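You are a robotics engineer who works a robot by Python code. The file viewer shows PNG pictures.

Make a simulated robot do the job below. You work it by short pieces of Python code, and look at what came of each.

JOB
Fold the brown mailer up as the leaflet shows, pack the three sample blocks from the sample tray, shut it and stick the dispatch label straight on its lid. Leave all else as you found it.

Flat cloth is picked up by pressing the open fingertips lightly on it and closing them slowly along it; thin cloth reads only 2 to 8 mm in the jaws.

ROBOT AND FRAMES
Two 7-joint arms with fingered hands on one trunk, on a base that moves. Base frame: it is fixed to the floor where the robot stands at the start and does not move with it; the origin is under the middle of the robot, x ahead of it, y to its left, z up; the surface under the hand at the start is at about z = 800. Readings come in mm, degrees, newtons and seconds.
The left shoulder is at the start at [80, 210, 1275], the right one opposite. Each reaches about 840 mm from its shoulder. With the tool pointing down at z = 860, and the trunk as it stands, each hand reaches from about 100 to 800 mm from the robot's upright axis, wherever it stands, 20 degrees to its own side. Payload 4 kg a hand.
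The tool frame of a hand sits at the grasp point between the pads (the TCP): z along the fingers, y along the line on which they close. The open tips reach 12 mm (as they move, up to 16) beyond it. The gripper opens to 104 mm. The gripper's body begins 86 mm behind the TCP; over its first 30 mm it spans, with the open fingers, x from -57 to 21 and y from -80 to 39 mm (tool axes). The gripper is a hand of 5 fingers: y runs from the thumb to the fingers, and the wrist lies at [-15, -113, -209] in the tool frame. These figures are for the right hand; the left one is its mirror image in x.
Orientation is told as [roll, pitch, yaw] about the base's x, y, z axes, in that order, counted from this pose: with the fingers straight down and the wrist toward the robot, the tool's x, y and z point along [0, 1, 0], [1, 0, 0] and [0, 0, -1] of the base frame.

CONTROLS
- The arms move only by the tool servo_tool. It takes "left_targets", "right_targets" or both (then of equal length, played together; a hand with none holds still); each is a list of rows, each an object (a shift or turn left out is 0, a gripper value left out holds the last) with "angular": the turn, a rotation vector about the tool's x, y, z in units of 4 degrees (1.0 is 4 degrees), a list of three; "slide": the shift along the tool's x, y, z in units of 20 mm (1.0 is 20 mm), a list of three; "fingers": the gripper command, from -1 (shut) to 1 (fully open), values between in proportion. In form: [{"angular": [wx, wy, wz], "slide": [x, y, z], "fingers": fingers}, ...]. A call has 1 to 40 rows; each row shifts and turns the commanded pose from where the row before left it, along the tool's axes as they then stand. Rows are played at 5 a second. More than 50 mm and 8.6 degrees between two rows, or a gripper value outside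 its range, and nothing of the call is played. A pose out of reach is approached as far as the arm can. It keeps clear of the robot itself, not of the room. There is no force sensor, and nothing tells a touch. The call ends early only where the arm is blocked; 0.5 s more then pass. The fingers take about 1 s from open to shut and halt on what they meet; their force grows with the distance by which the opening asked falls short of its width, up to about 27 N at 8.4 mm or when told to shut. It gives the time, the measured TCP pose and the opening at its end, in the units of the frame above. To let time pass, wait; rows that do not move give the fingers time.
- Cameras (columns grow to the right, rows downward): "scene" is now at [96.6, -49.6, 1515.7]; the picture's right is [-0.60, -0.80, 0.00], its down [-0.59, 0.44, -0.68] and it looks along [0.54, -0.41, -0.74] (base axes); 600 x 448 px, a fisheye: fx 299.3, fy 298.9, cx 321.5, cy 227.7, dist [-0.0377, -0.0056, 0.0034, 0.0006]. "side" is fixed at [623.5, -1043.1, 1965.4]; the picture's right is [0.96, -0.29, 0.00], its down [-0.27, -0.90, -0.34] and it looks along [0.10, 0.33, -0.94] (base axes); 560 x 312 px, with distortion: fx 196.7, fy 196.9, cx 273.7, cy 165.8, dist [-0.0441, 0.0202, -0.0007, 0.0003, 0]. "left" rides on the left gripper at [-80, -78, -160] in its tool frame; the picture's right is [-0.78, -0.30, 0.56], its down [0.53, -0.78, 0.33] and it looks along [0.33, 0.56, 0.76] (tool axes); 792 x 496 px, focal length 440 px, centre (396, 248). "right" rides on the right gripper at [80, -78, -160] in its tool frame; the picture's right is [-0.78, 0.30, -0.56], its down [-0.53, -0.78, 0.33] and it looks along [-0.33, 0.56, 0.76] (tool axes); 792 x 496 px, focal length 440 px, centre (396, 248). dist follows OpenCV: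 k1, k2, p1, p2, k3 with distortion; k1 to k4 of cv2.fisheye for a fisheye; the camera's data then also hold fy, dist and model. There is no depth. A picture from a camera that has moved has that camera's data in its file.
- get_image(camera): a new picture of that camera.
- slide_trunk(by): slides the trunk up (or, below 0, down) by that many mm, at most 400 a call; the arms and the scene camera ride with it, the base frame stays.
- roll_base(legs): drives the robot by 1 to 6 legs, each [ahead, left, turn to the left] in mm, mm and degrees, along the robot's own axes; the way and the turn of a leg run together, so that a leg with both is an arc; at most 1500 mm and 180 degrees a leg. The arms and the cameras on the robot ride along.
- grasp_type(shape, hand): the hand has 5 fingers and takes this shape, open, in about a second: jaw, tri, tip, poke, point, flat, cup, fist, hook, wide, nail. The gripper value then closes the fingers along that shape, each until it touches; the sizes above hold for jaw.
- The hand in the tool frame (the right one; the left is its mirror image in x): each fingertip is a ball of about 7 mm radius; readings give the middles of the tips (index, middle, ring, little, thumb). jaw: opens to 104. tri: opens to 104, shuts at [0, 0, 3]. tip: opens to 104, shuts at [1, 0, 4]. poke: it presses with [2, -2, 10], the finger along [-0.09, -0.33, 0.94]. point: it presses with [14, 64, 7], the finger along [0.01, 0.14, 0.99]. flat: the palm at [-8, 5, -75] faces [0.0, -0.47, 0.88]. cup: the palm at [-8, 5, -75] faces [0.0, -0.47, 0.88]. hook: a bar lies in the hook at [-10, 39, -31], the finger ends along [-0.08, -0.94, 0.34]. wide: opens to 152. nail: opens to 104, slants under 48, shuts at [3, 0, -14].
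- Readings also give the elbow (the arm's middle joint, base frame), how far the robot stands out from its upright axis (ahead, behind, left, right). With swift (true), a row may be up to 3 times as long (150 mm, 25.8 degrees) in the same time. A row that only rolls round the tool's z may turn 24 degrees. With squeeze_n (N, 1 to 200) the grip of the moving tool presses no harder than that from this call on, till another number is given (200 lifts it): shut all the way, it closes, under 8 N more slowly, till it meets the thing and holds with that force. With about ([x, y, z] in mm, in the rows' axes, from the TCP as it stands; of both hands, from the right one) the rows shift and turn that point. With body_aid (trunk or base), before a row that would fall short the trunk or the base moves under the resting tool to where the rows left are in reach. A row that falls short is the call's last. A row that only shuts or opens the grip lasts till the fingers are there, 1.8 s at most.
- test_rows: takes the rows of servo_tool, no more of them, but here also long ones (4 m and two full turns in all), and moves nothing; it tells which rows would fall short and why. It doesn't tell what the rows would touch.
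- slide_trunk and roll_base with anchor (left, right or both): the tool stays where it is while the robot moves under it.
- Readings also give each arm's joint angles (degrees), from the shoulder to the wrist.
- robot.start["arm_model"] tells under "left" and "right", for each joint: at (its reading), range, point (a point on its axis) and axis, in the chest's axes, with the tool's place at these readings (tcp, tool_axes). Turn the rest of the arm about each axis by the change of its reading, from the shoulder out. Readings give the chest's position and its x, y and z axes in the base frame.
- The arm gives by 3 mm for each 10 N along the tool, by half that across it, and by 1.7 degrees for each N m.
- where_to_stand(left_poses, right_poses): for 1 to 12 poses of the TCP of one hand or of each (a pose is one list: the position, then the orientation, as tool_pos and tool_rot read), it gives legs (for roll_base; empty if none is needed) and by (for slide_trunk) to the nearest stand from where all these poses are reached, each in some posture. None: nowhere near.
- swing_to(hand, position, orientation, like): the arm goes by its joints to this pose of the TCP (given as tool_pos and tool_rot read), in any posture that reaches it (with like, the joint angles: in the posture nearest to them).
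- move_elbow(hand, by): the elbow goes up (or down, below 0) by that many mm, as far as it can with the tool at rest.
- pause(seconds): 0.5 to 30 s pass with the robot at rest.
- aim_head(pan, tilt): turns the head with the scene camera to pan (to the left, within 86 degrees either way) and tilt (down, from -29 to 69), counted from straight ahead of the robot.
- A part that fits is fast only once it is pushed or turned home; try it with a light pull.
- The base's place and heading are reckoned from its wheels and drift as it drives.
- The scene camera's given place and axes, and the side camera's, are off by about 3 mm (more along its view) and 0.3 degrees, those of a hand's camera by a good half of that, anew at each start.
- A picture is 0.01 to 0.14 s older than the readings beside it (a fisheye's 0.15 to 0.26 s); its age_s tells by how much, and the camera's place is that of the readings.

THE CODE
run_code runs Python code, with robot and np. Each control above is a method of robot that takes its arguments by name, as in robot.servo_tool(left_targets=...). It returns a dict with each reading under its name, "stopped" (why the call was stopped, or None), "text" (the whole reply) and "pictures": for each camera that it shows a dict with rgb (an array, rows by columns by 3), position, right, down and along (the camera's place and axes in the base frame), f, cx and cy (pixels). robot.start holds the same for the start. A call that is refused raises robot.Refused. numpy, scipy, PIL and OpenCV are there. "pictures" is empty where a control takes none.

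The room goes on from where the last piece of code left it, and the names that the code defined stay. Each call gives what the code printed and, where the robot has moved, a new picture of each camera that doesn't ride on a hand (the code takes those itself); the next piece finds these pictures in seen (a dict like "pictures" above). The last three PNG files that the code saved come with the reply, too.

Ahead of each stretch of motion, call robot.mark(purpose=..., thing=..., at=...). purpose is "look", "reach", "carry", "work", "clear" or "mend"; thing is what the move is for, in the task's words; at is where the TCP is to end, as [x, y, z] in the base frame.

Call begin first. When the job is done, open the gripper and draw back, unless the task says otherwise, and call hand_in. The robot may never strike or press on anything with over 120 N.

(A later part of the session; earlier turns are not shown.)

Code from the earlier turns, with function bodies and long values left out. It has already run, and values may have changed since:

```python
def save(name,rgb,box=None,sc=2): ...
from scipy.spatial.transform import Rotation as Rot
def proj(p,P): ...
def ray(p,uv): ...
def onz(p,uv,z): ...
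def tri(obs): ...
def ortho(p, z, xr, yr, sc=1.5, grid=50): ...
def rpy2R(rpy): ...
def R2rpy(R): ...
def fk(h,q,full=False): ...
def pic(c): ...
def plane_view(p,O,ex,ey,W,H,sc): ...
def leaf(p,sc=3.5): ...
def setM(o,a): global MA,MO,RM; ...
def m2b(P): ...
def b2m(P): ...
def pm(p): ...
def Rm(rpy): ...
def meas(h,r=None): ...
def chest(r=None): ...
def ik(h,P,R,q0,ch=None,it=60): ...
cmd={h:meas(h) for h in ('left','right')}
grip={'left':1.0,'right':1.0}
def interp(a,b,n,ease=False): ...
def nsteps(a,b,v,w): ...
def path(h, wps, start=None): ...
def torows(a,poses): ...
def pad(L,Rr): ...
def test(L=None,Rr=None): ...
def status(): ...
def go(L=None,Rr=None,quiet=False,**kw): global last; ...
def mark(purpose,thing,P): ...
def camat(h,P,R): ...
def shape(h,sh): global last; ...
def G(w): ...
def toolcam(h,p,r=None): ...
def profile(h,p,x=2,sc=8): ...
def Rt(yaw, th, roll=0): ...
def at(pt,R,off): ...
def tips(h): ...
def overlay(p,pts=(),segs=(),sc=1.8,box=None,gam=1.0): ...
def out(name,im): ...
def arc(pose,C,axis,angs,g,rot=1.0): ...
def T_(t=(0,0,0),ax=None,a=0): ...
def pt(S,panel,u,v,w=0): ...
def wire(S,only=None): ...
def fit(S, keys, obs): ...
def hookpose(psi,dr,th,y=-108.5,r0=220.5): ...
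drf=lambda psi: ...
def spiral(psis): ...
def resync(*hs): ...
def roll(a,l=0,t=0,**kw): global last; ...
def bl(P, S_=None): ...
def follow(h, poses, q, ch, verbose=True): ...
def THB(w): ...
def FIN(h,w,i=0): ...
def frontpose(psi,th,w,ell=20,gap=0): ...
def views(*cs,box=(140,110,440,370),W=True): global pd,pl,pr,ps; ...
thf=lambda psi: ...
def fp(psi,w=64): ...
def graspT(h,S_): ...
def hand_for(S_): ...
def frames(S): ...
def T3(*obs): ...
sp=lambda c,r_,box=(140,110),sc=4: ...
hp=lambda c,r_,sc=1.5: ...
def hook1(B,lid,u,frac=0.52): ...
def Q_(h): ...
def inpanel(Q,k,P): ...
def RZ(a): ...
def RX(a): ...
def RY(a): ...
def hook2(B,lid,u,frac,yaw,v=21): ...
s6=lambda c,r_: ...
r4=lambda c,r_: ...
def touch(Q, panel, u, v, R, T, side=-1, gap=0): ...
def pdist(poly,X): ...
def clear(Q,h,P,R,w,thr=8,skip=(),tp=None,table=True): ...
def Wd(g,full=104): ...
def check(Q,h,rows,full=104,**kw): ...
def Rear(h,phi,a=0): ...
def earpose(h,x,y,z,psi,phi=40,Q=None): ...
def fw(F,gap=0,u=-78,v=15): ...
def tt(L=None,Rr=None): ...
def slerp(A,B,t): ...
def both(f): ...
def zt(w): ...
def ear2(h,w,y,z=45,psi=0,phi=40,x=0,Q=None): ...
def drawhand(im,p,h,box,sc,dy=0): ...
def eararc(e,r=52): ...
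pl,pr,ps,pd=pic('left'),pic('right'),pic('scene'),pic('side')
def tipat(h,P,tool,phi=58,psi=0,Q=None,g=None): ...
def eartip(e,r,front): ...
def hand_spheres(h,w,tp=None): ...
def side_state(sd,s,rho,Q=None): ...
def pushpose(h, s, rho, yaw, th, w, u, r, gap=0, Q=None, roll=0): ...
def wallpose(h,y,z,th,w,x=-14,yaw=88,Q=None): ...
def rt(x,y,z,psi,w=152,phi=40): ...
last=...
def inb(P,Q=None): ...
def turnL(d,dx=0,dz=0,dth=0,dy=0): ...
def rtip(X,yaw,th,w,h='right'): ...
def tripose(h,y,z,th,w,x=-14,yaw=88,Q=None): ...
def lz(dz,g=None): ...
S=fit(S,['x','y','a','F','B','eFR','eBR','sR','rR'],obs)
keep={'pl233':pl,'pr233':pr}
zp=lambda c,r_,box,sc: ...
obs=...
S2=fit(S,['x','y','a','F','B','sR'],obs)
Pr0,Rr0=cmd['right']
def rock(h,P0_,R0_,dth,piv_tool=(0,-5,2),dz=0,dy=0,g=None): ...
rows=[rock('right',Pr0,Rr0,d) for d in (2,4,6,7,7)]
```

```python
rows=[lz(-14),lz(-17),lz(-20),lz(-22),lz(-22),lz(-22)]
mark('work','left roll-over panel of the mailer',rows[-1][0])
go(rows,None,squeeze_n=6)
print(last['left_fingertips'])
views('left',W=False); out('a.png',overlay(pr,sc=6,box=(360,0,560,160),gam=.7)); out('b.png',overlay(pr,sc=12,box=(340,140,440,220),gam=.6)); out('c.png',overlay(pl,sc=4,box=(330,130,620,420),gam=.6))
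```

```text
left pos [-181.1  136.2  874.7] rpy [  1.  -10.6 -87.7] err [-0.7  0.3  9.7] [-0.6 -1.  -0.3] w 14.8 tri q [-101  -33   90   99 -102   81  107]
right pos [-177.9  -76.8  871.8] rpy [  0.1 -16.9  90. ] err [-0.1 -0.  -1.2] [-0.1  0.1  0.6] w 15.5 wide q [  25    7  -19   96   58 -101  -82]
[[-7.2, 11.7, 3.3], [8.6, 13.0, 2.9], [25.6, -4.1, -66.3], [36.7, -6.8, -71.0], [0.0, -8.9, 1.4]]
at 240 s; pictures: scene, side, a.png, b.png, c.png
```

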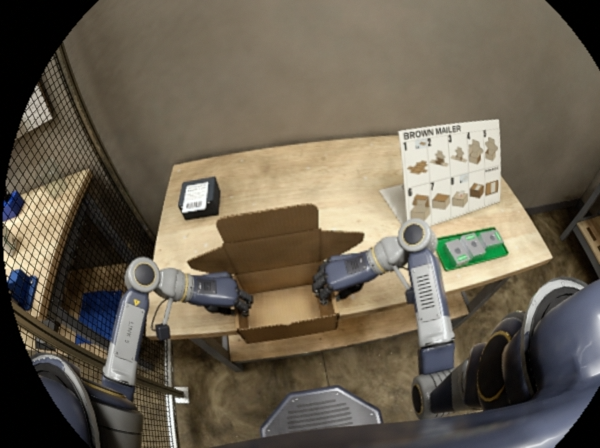

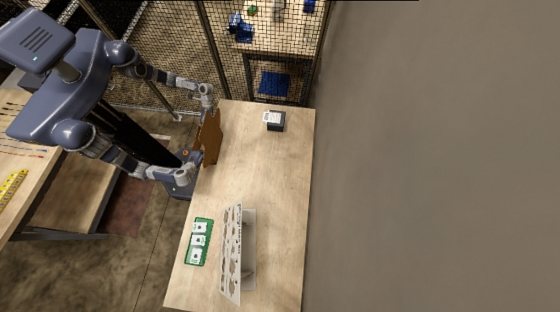

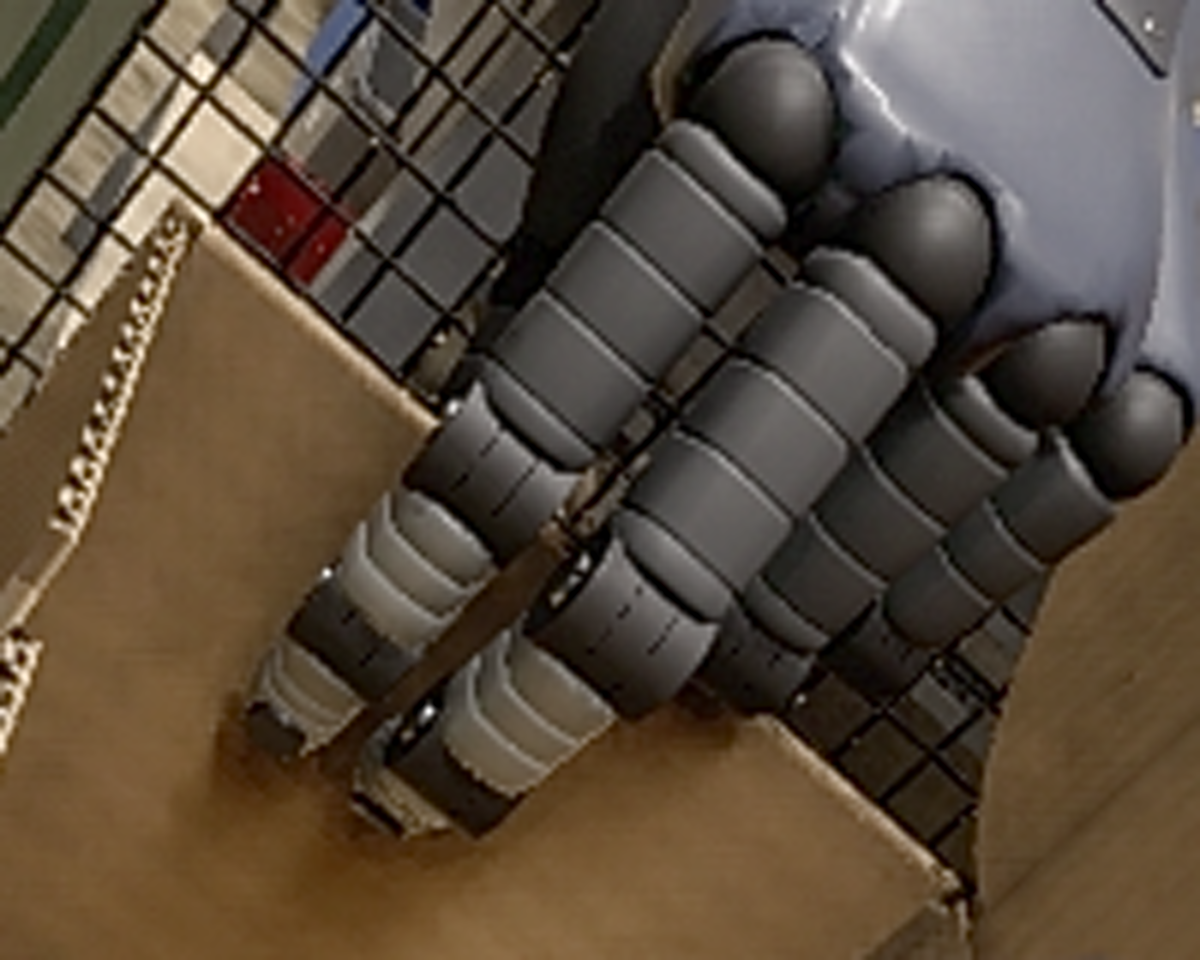

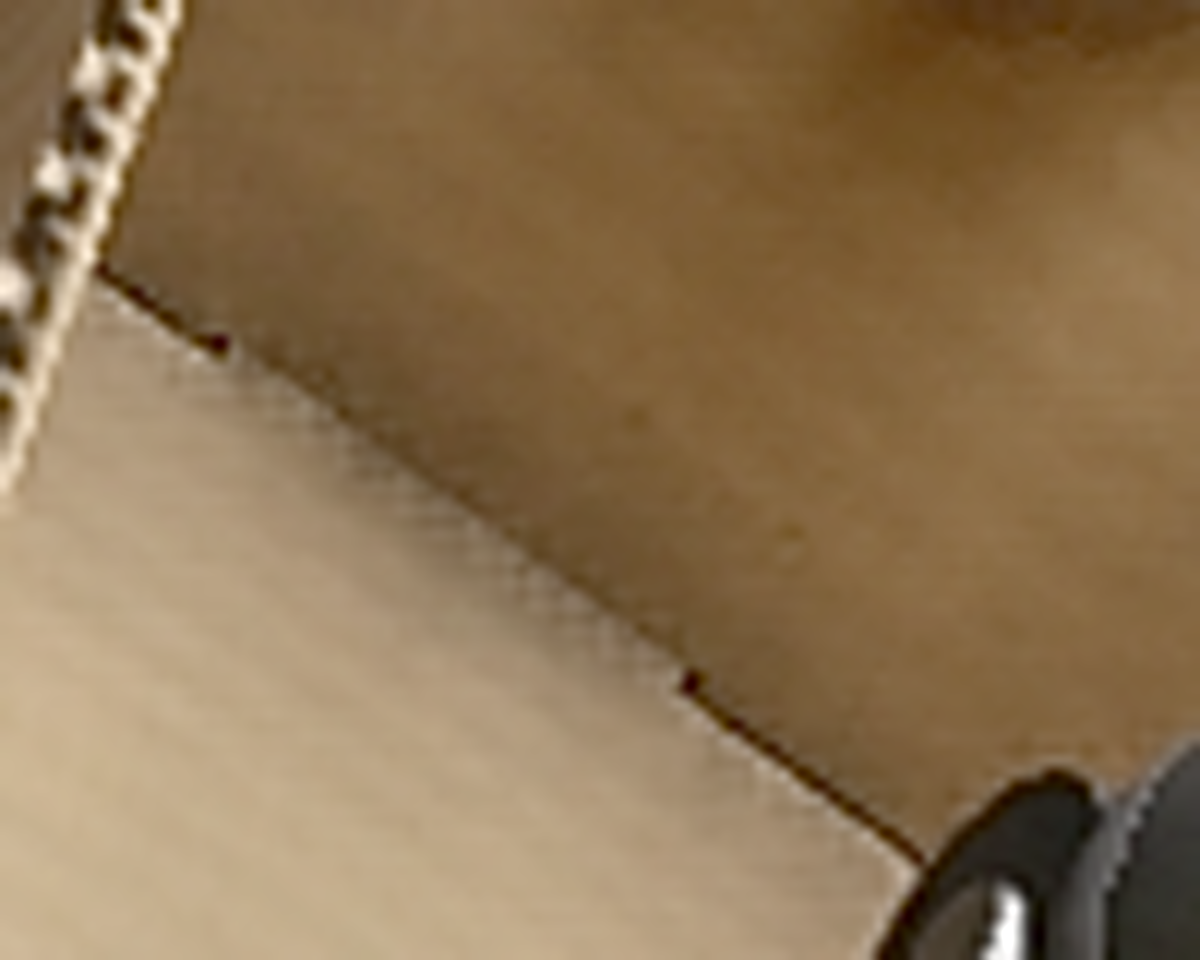

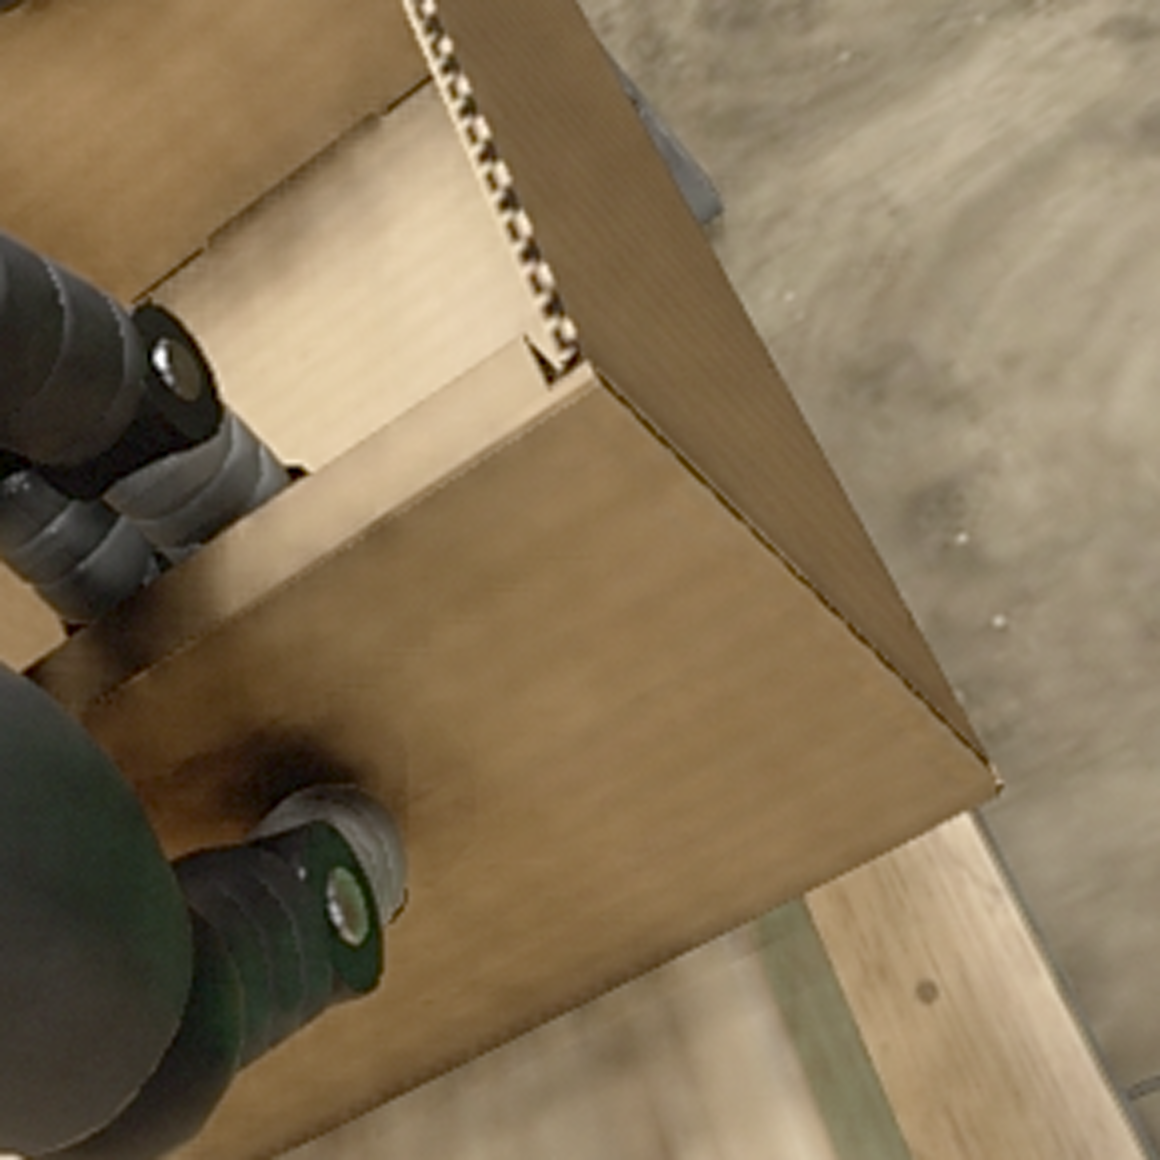

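```python
keep['pr240']=pr
go([lz(-24),lz(-25.5),lz(-25.5),lz(-25.5),lz(-25.5)],None)
print(last['left_fingertips'])
pr=pic('right'); pl=pic('left'); keep['pr241']=pr
out('b.png',overlay(pr,sc=12,box=(340,140,440,220),gam=.6)); out('c.png',overlay(pl,sc=8,box=(420,190,520,270),gam=.6))
```

```text
left pos [-181.3  135.2  873.2] rpy [  1.3 -10.7 -87.6] err [-0.8 -0.8 11.7] [-0.6 -1.3 -0.1] w 15.1 tri q [-101  -33   90   99 -102   81  106]
right pos [-178.3  -76.8  872. ] rpy [  0.  -16.9  89.9] err [-0.6  0.  -1. ] [-0.1  0.   0.5] w 15.6 wide q [  25    7  -19   96   58 -101  -82]
[[-7.2, 11.7, 3.3], [8.6, 13.0, 2.9], [25.6, -4.1, -66.3], [36.7, -6.8, -71.0], [0.0, -8.9, 1.4]]
at 241 s; pictures: scene, side, b.png, c.png
```

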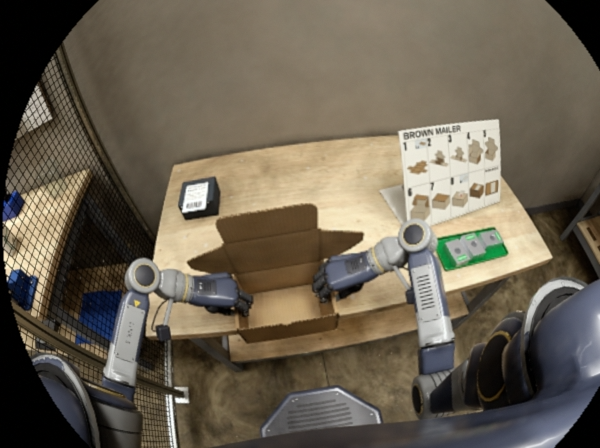

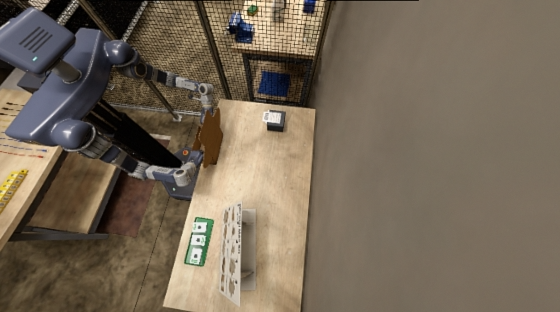

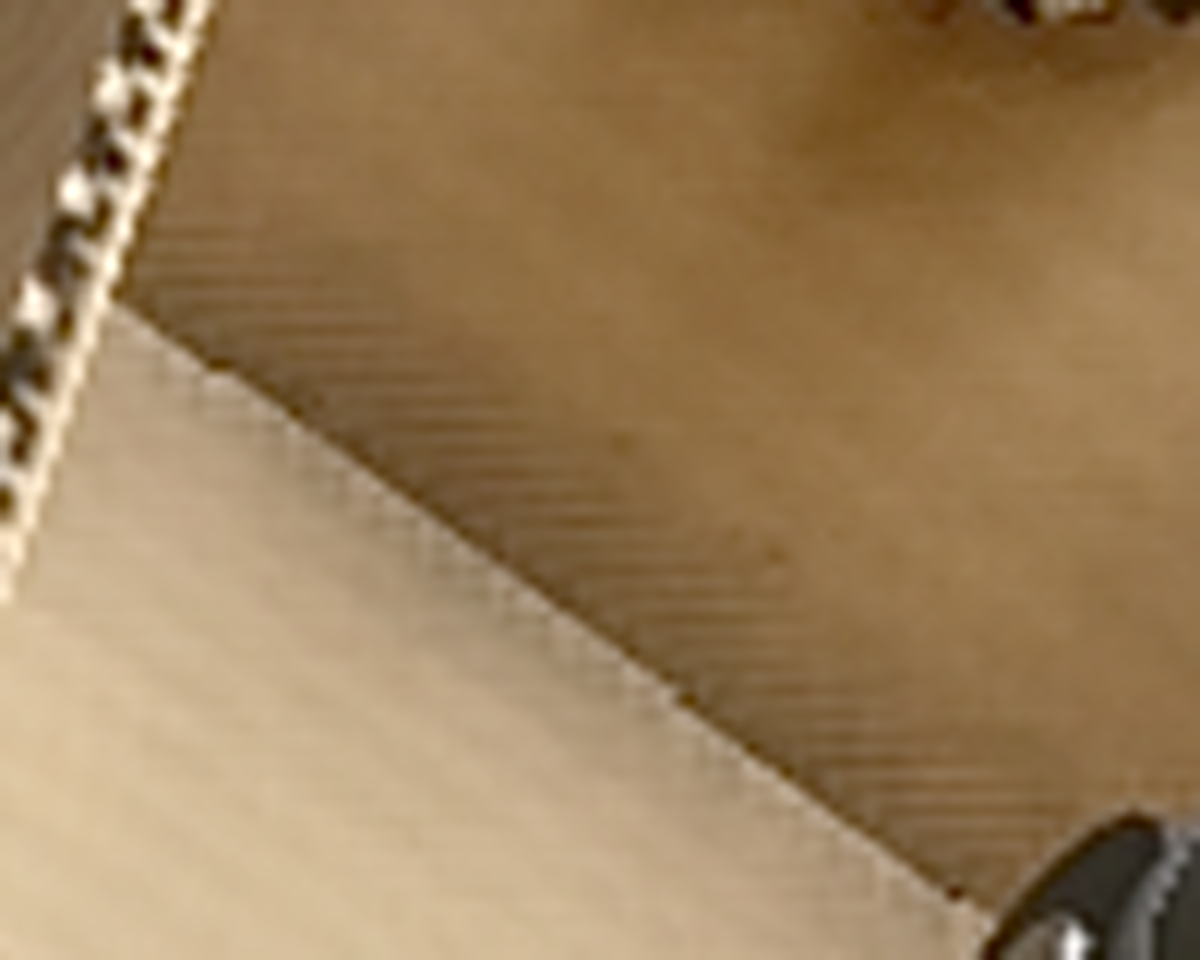

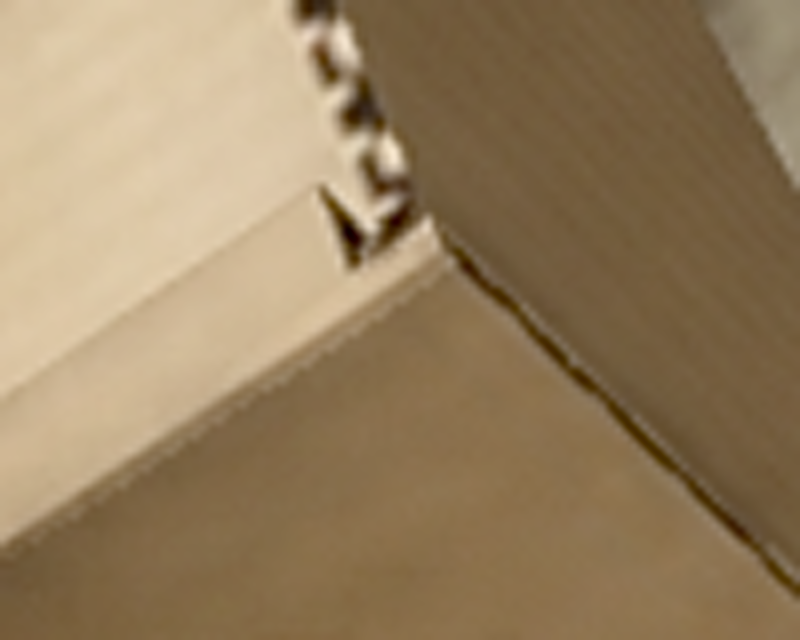

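```python
go([lz(-22),lz(-18),lz(-14),lz(-12)],None)
pr=pic('right'); keep['pr242']=pr
out('a.png',overlay(pr,sc=12,box=(340,140,440,220),gam=.6))
go([lz(-11,G(16)),lz(-9,G(22)),lz(-7,G(26)),lz(-6,G(26))],None)
print(last['left_fingertips'])
pr=pic('right'); pl=pic('left'); keep['pr243']=pr
out('b.png',overlay(pr,sc=12,box=(340,140,440,220),gam=.6)); out('c.png',overlay(pr,sc=4,box=(310,0,590,240),gam=.7))
```

```text
left pos [-183.2  137.3  874.8] rpy [  0.  -10.  -87.3] err [-2.8  1.3 -0.2] [-0.   0.  -0.1] w 14.3 tri q [-102  -34   90   99 -102   82  108]
right pos [-177.8  -76.1  872.3] rpy [  0.1 -16.9  89.9] err [ 0.   0.7 -0.7] [-0.1  0.1  0.5] w 14.8 wide q [  25    7  -19   96   58 -101  -82]
left pos [-181.7  139.3  882.3] rpy [ -0.1  -9.9 -87.2] err [-1.3  3.3  1.3] [0.1 0.1 0. ] w 24.3 tri q [-102  -35   91  100 -101   82  109]
right pos [-177.4  -76.2  872.7] rpy [  0.  -17.   89.6] err [ 0.4  0.6 -0.3] [ 0.  -0.   0.2] w 14.3 wide q [  25    7  -19   96   58 -101  -82]
[[-8.0, 18.3, 2.5], [8.9, 19.7, 3.3], [25.0, -4.0, -62.8], [37.2, -7.3, -70.7], [0.3, -17.0, 2.1]]
at 243 s; pictures: scene, side, a.png, b.png, c.png
```

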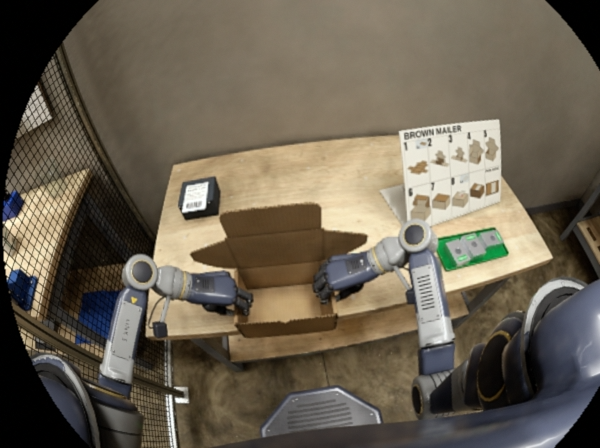

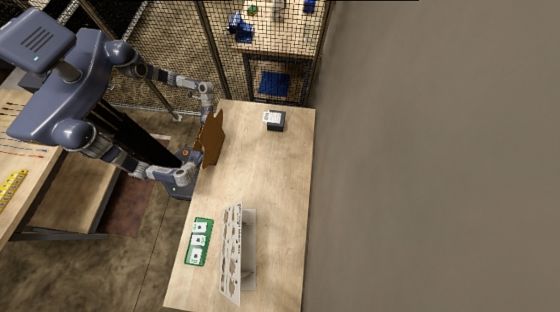

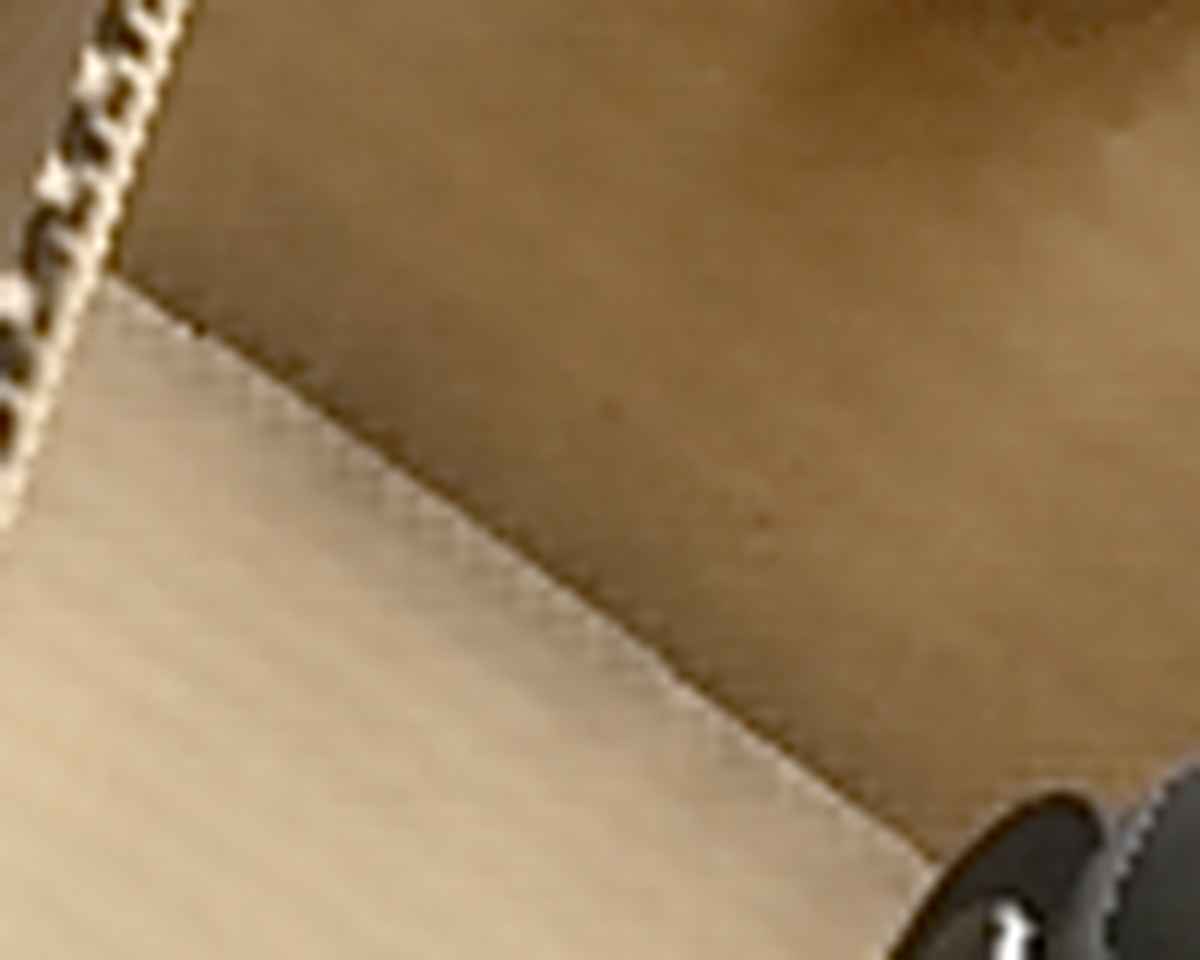

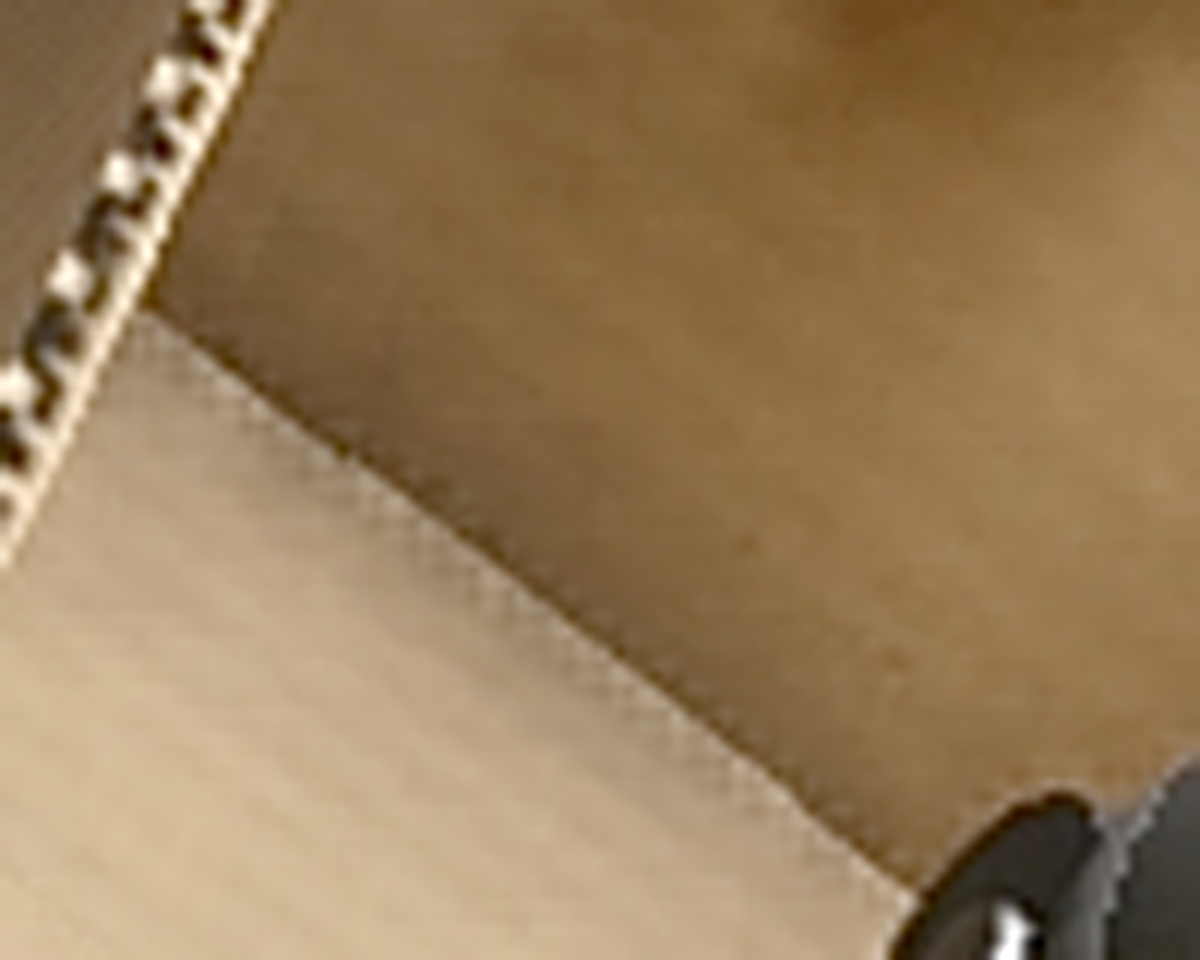

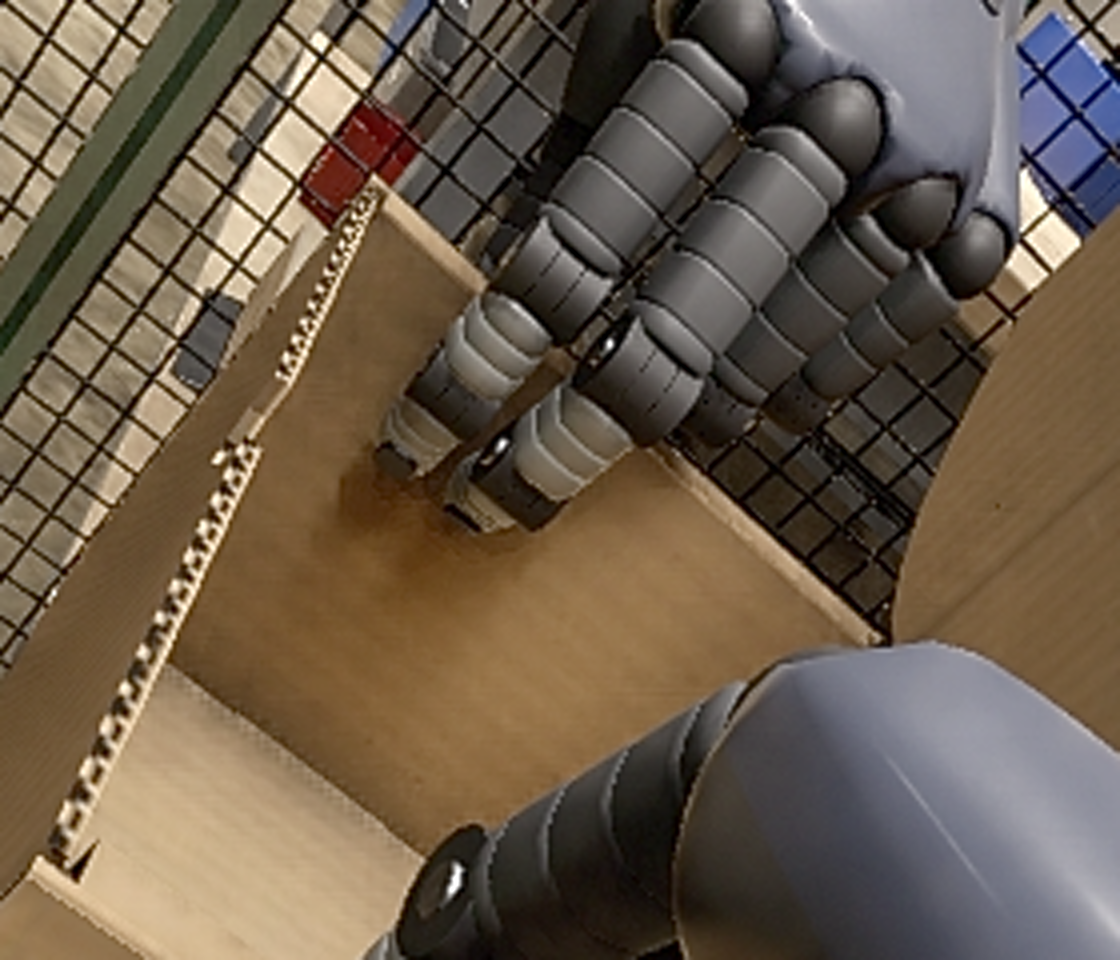

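```python
mark('work','mailer',lz(-15)[0])
go([lz(-9,G(18)),lz(-12,G(8)),lz(-14,-1),lz(-15,-1),lz(-15,-1)],None,squeeze_n=12)
p1=pic('left')
rows=[rock('right',Pr0,Rr0,d) for d in (13,19,25,25,25)]
print(tt(None,rows))
mark('work','right roll-over panel of the mailer',rows[-1][0])
go(None,rows,squeeze_n=200)
print(last['right_fingertips'])
views('left',W=False); out('b.png',overlay(pl,sc=8,box=(330,100,480,230),gam=.6)); out('c.png',overlay(pr,sc=1.5,gam=.7))
```

```text
left pos [-181.8  136.6  873.8] rpy [  0.4 -10.1 -87.4] err [-1.4  0.6  1.8] [-0.1 -0.4 -0.1] w 6.5 tri q [-102  -34   90   99 -101   81  108]
right pos [-177.8  -76.1  872.7] rpy [ -0.  -17.1  89.6] err [ 0.   0.7 -0.3] [ 0.1 -0.   0.2] w 14.3 wide q [  25    7  -19   96   58 -101  -82]
every row is in reach
left pos [-181.8  136.8  874.1] rpy [  0.3 -10.2 -87.4] err [-1.4  0.9  2.1] [-0.2 -0.3 -0.1] w 6.1 tri q [-102  -34   90   99 -101   81  108]
right pos [-179.1  -76.9  871.2] rpy [ -0.  -33.   90.1] err [-1.4  1.1 -3. ] [-2.   0.   0.7] w 14.2 wide q [  28    6  -15   86   72 -103  -92]
[[6.2, 13.5, 3.6], [-11.2, 11.7, 2.2], [-26.5, 13.3, -1.4], [-41.9, 19.6, -12.2], [0.0, -9.8, 0.8]]
at 246 s; pictures: scene, side, a.png, b.png, c.png
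```

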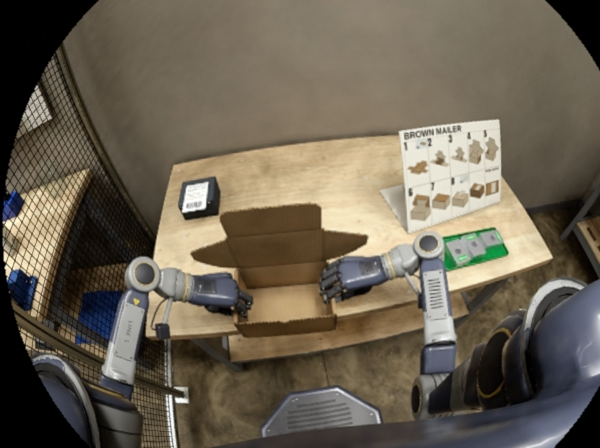

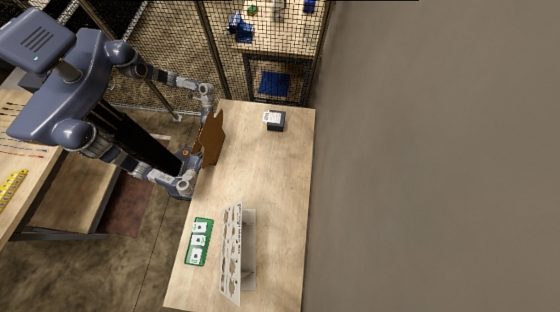

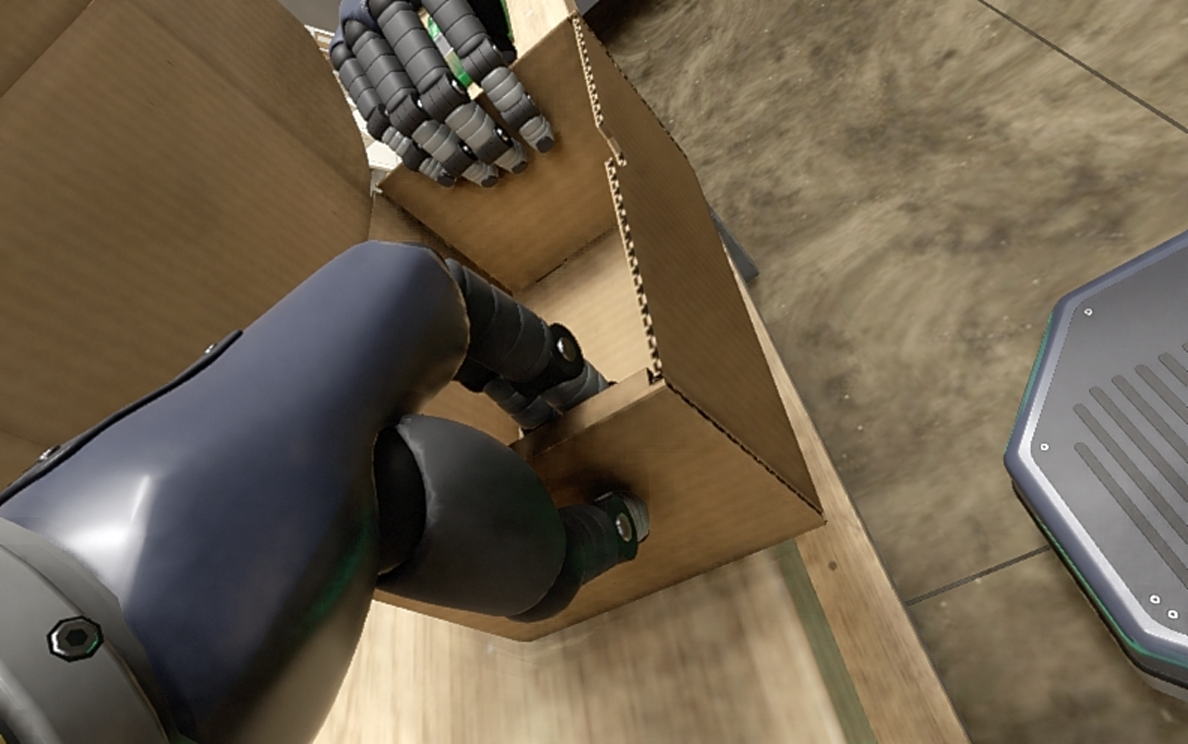

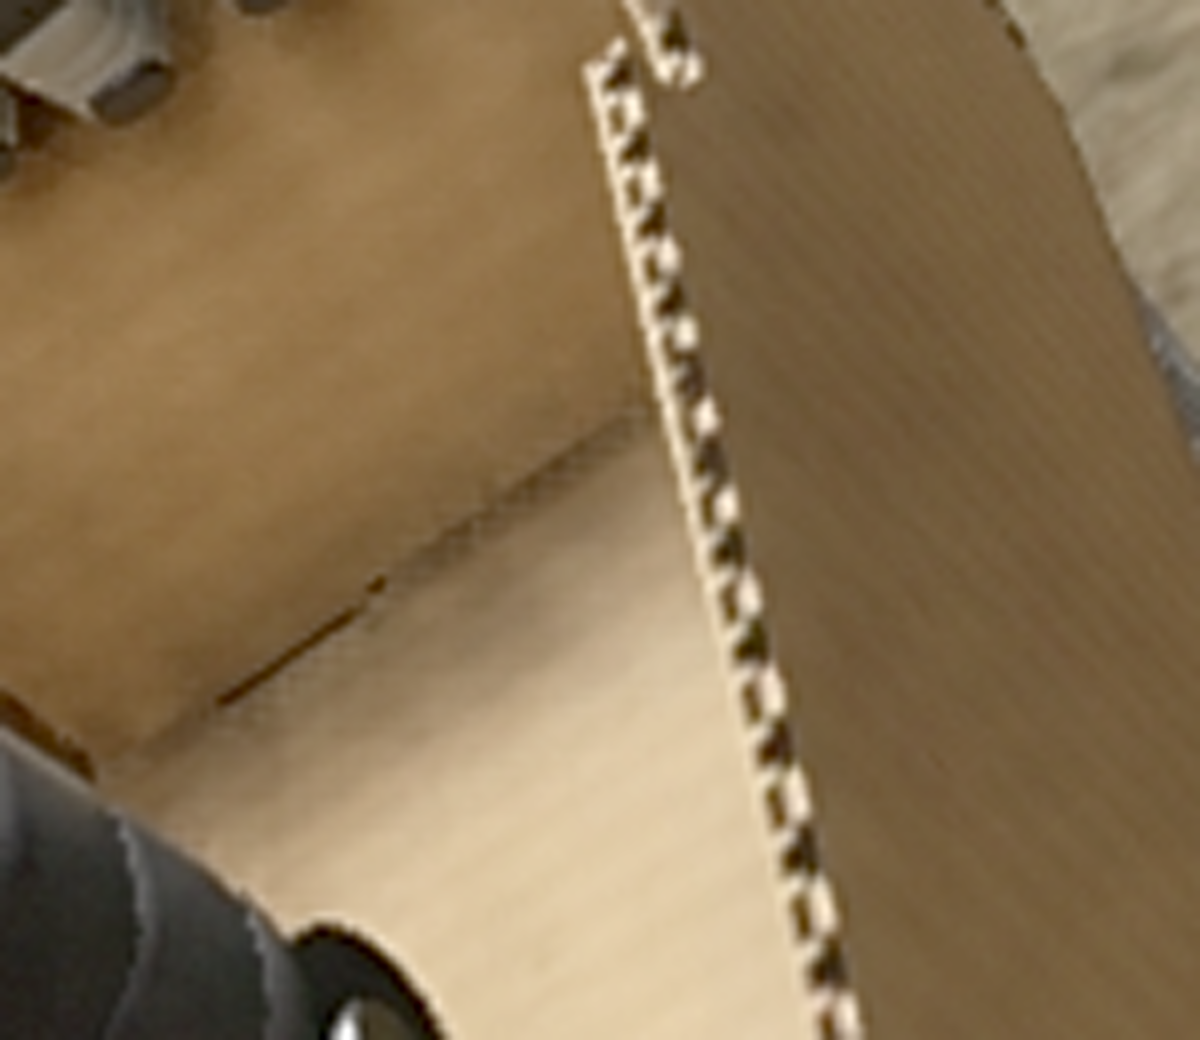

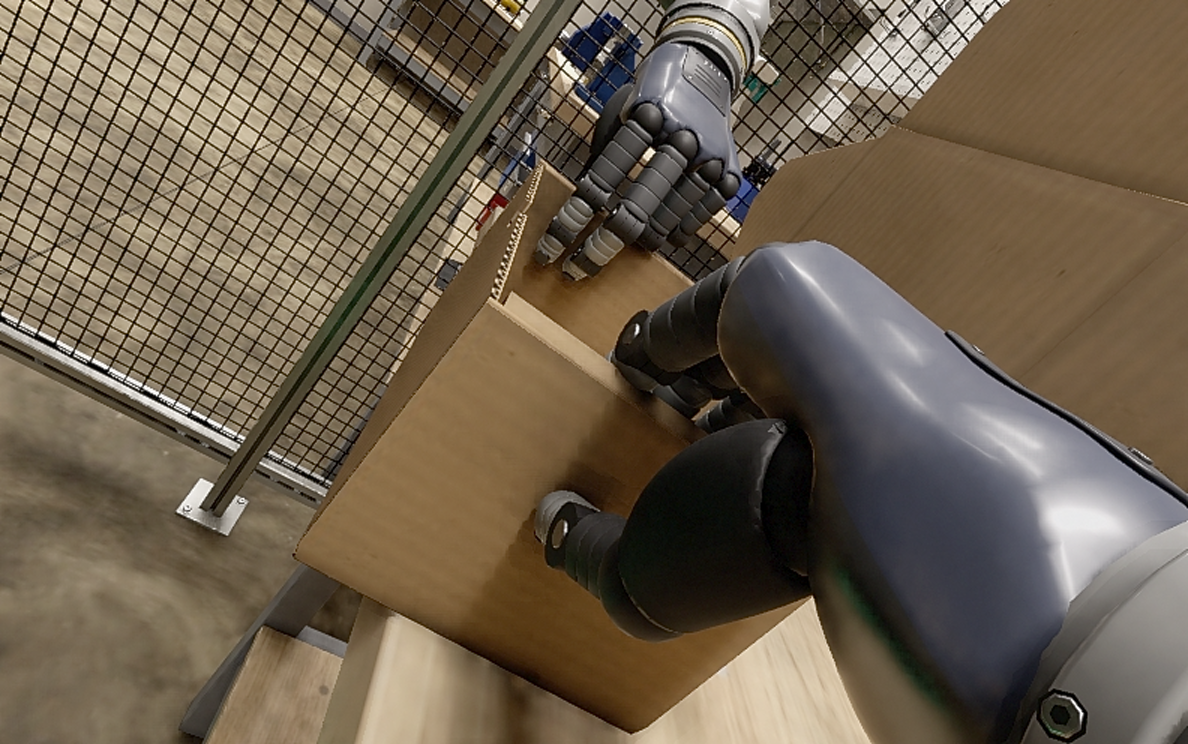

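```python
keep['pl246']=pl
rows=[rock('right',Pr0,Rr0,d) for d in (19,13,8,8,14,20,20,20)]
go(None,rows)
print(last['right_fingertips'])
views('left',W=False); out('b.png',overlay(pl,sc=12,box=(335,130,435,210),gam=.6)); out('c.png',overlay(pr,sc=1.5,gam=.7))
```

```text
left pos [-180.6  137.9  873.2] rpy [  0.2 -10.  -87.3] err [-0.1  2.   1.2] [ 0.  -0.2 -0. ] w 6.1 tri q [-102  -34   90   99 -101   81  108]
right pos [-178.9  -76.6  871.2] rpy [  0.1 -28.9  89.6] err [-1.2  1.  -2.7] [-1.1  0.1  0.2] w 13.1 wide q [  27    6  -15   89   68 -102  -90]
[[4.1, 11.2, 3.1], [-10.8, 11.2, 2.3], [-26.5, 13.3, -1.4], [-42.9, 17.8, -12.3], [-0.3, -9.1, 1.6]]
at 248 s; pictures: scene, side, a.png, b.png, c.png
```

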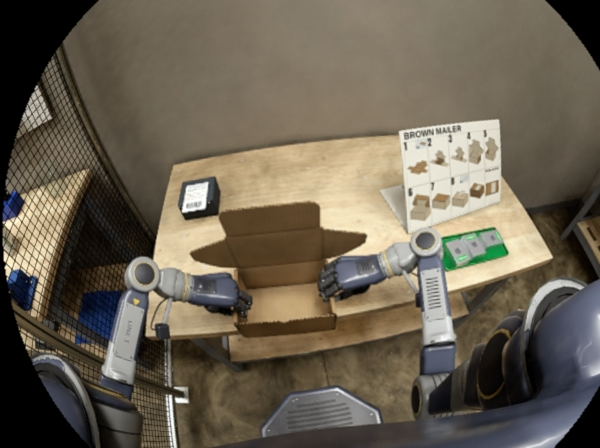

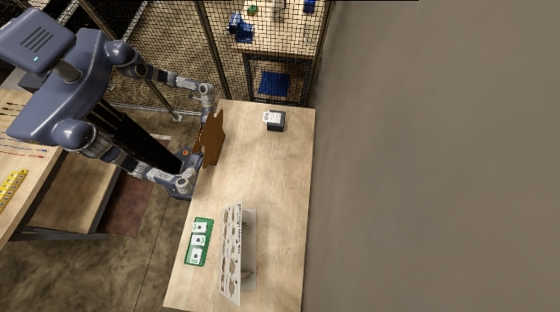

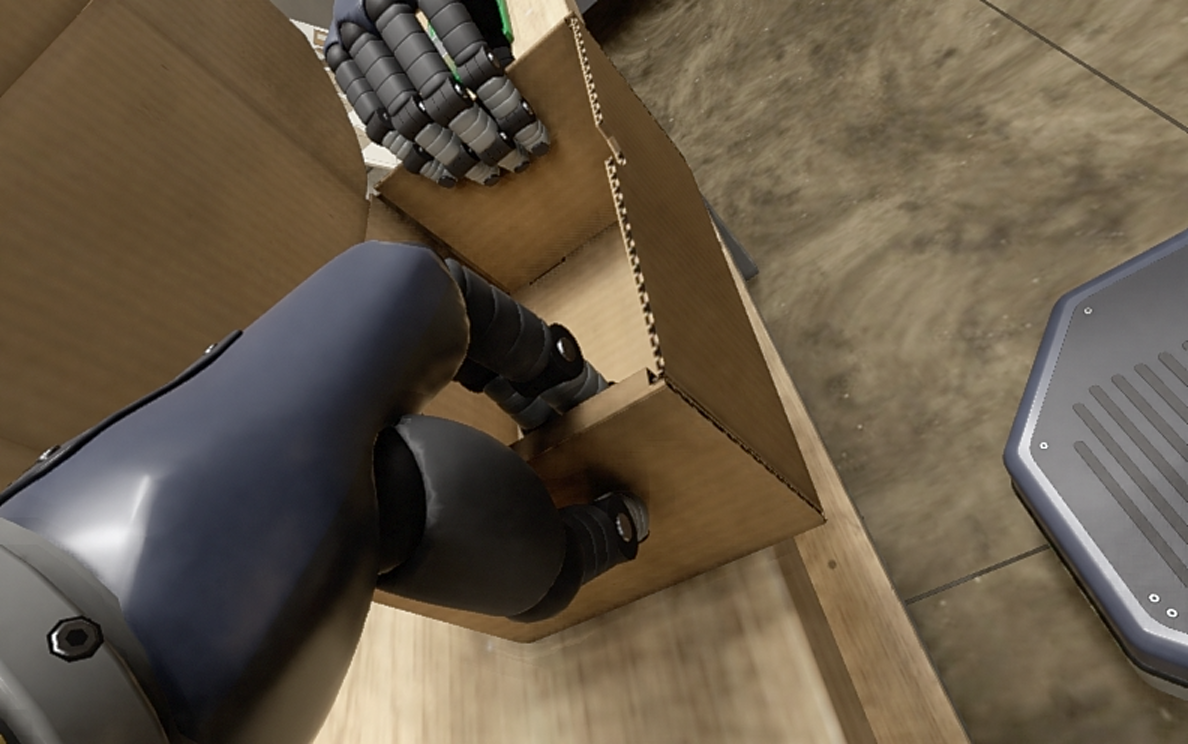

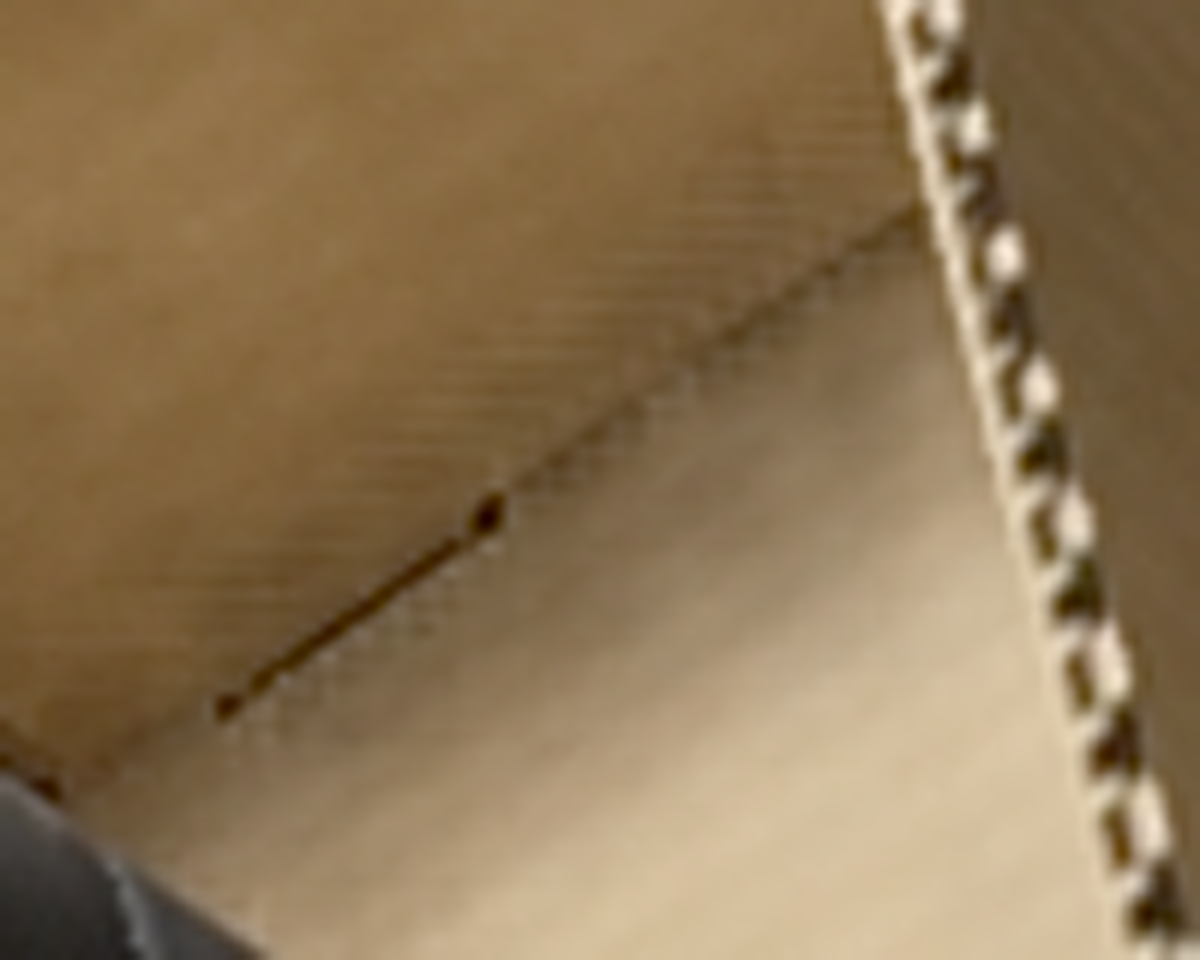

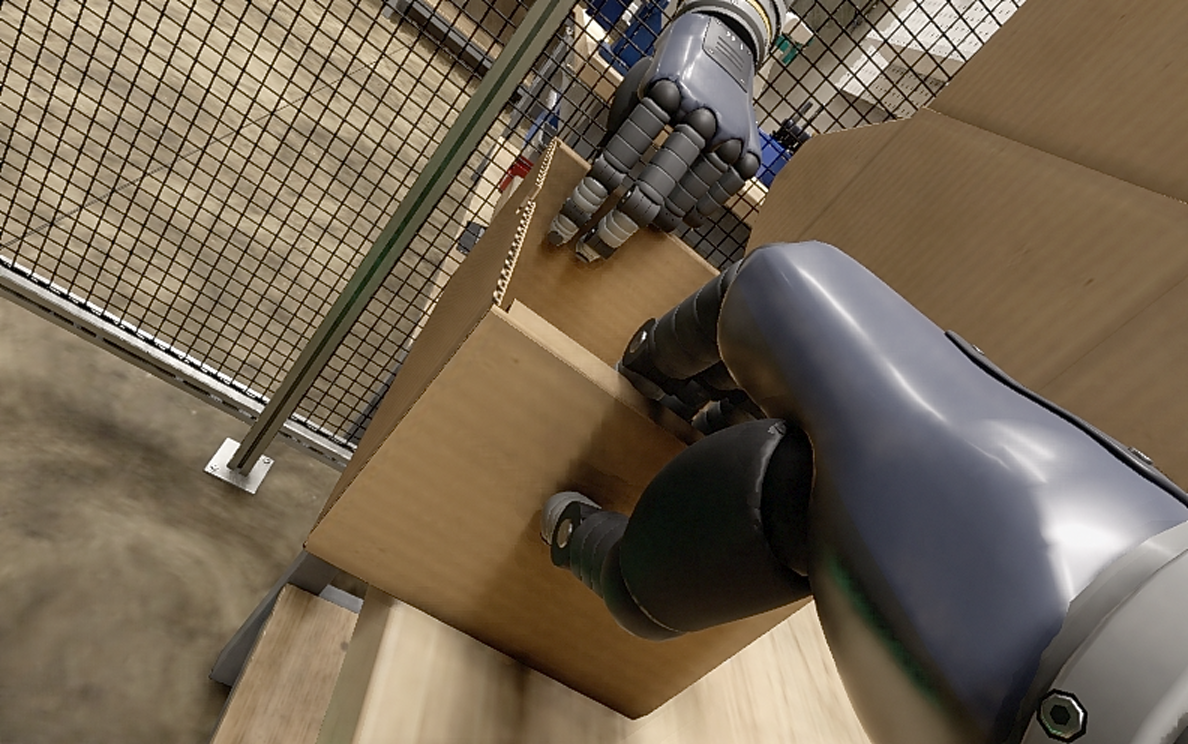

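```python
keep['pl248']=pl; keep['pr248']=pr
ims=[overlay(keep[k],sc=8,box=(325,0,400,60),gam=.7) for k in ('pl237','pl246','pl248')]
out('a.png',np.hstack(ims))
ims=[overlay(keep[k],sc=10,box=(340,150,400,205),gam=.6) for k in ('pl246','pl248')]
out('b.png',np.hstack(ims))
out('c.png',overlay(pr,sc=8,box=(310,170,440,280),gam=.7))
```

```text
at 248 s; pictures: a.png, b.png, c.png
```

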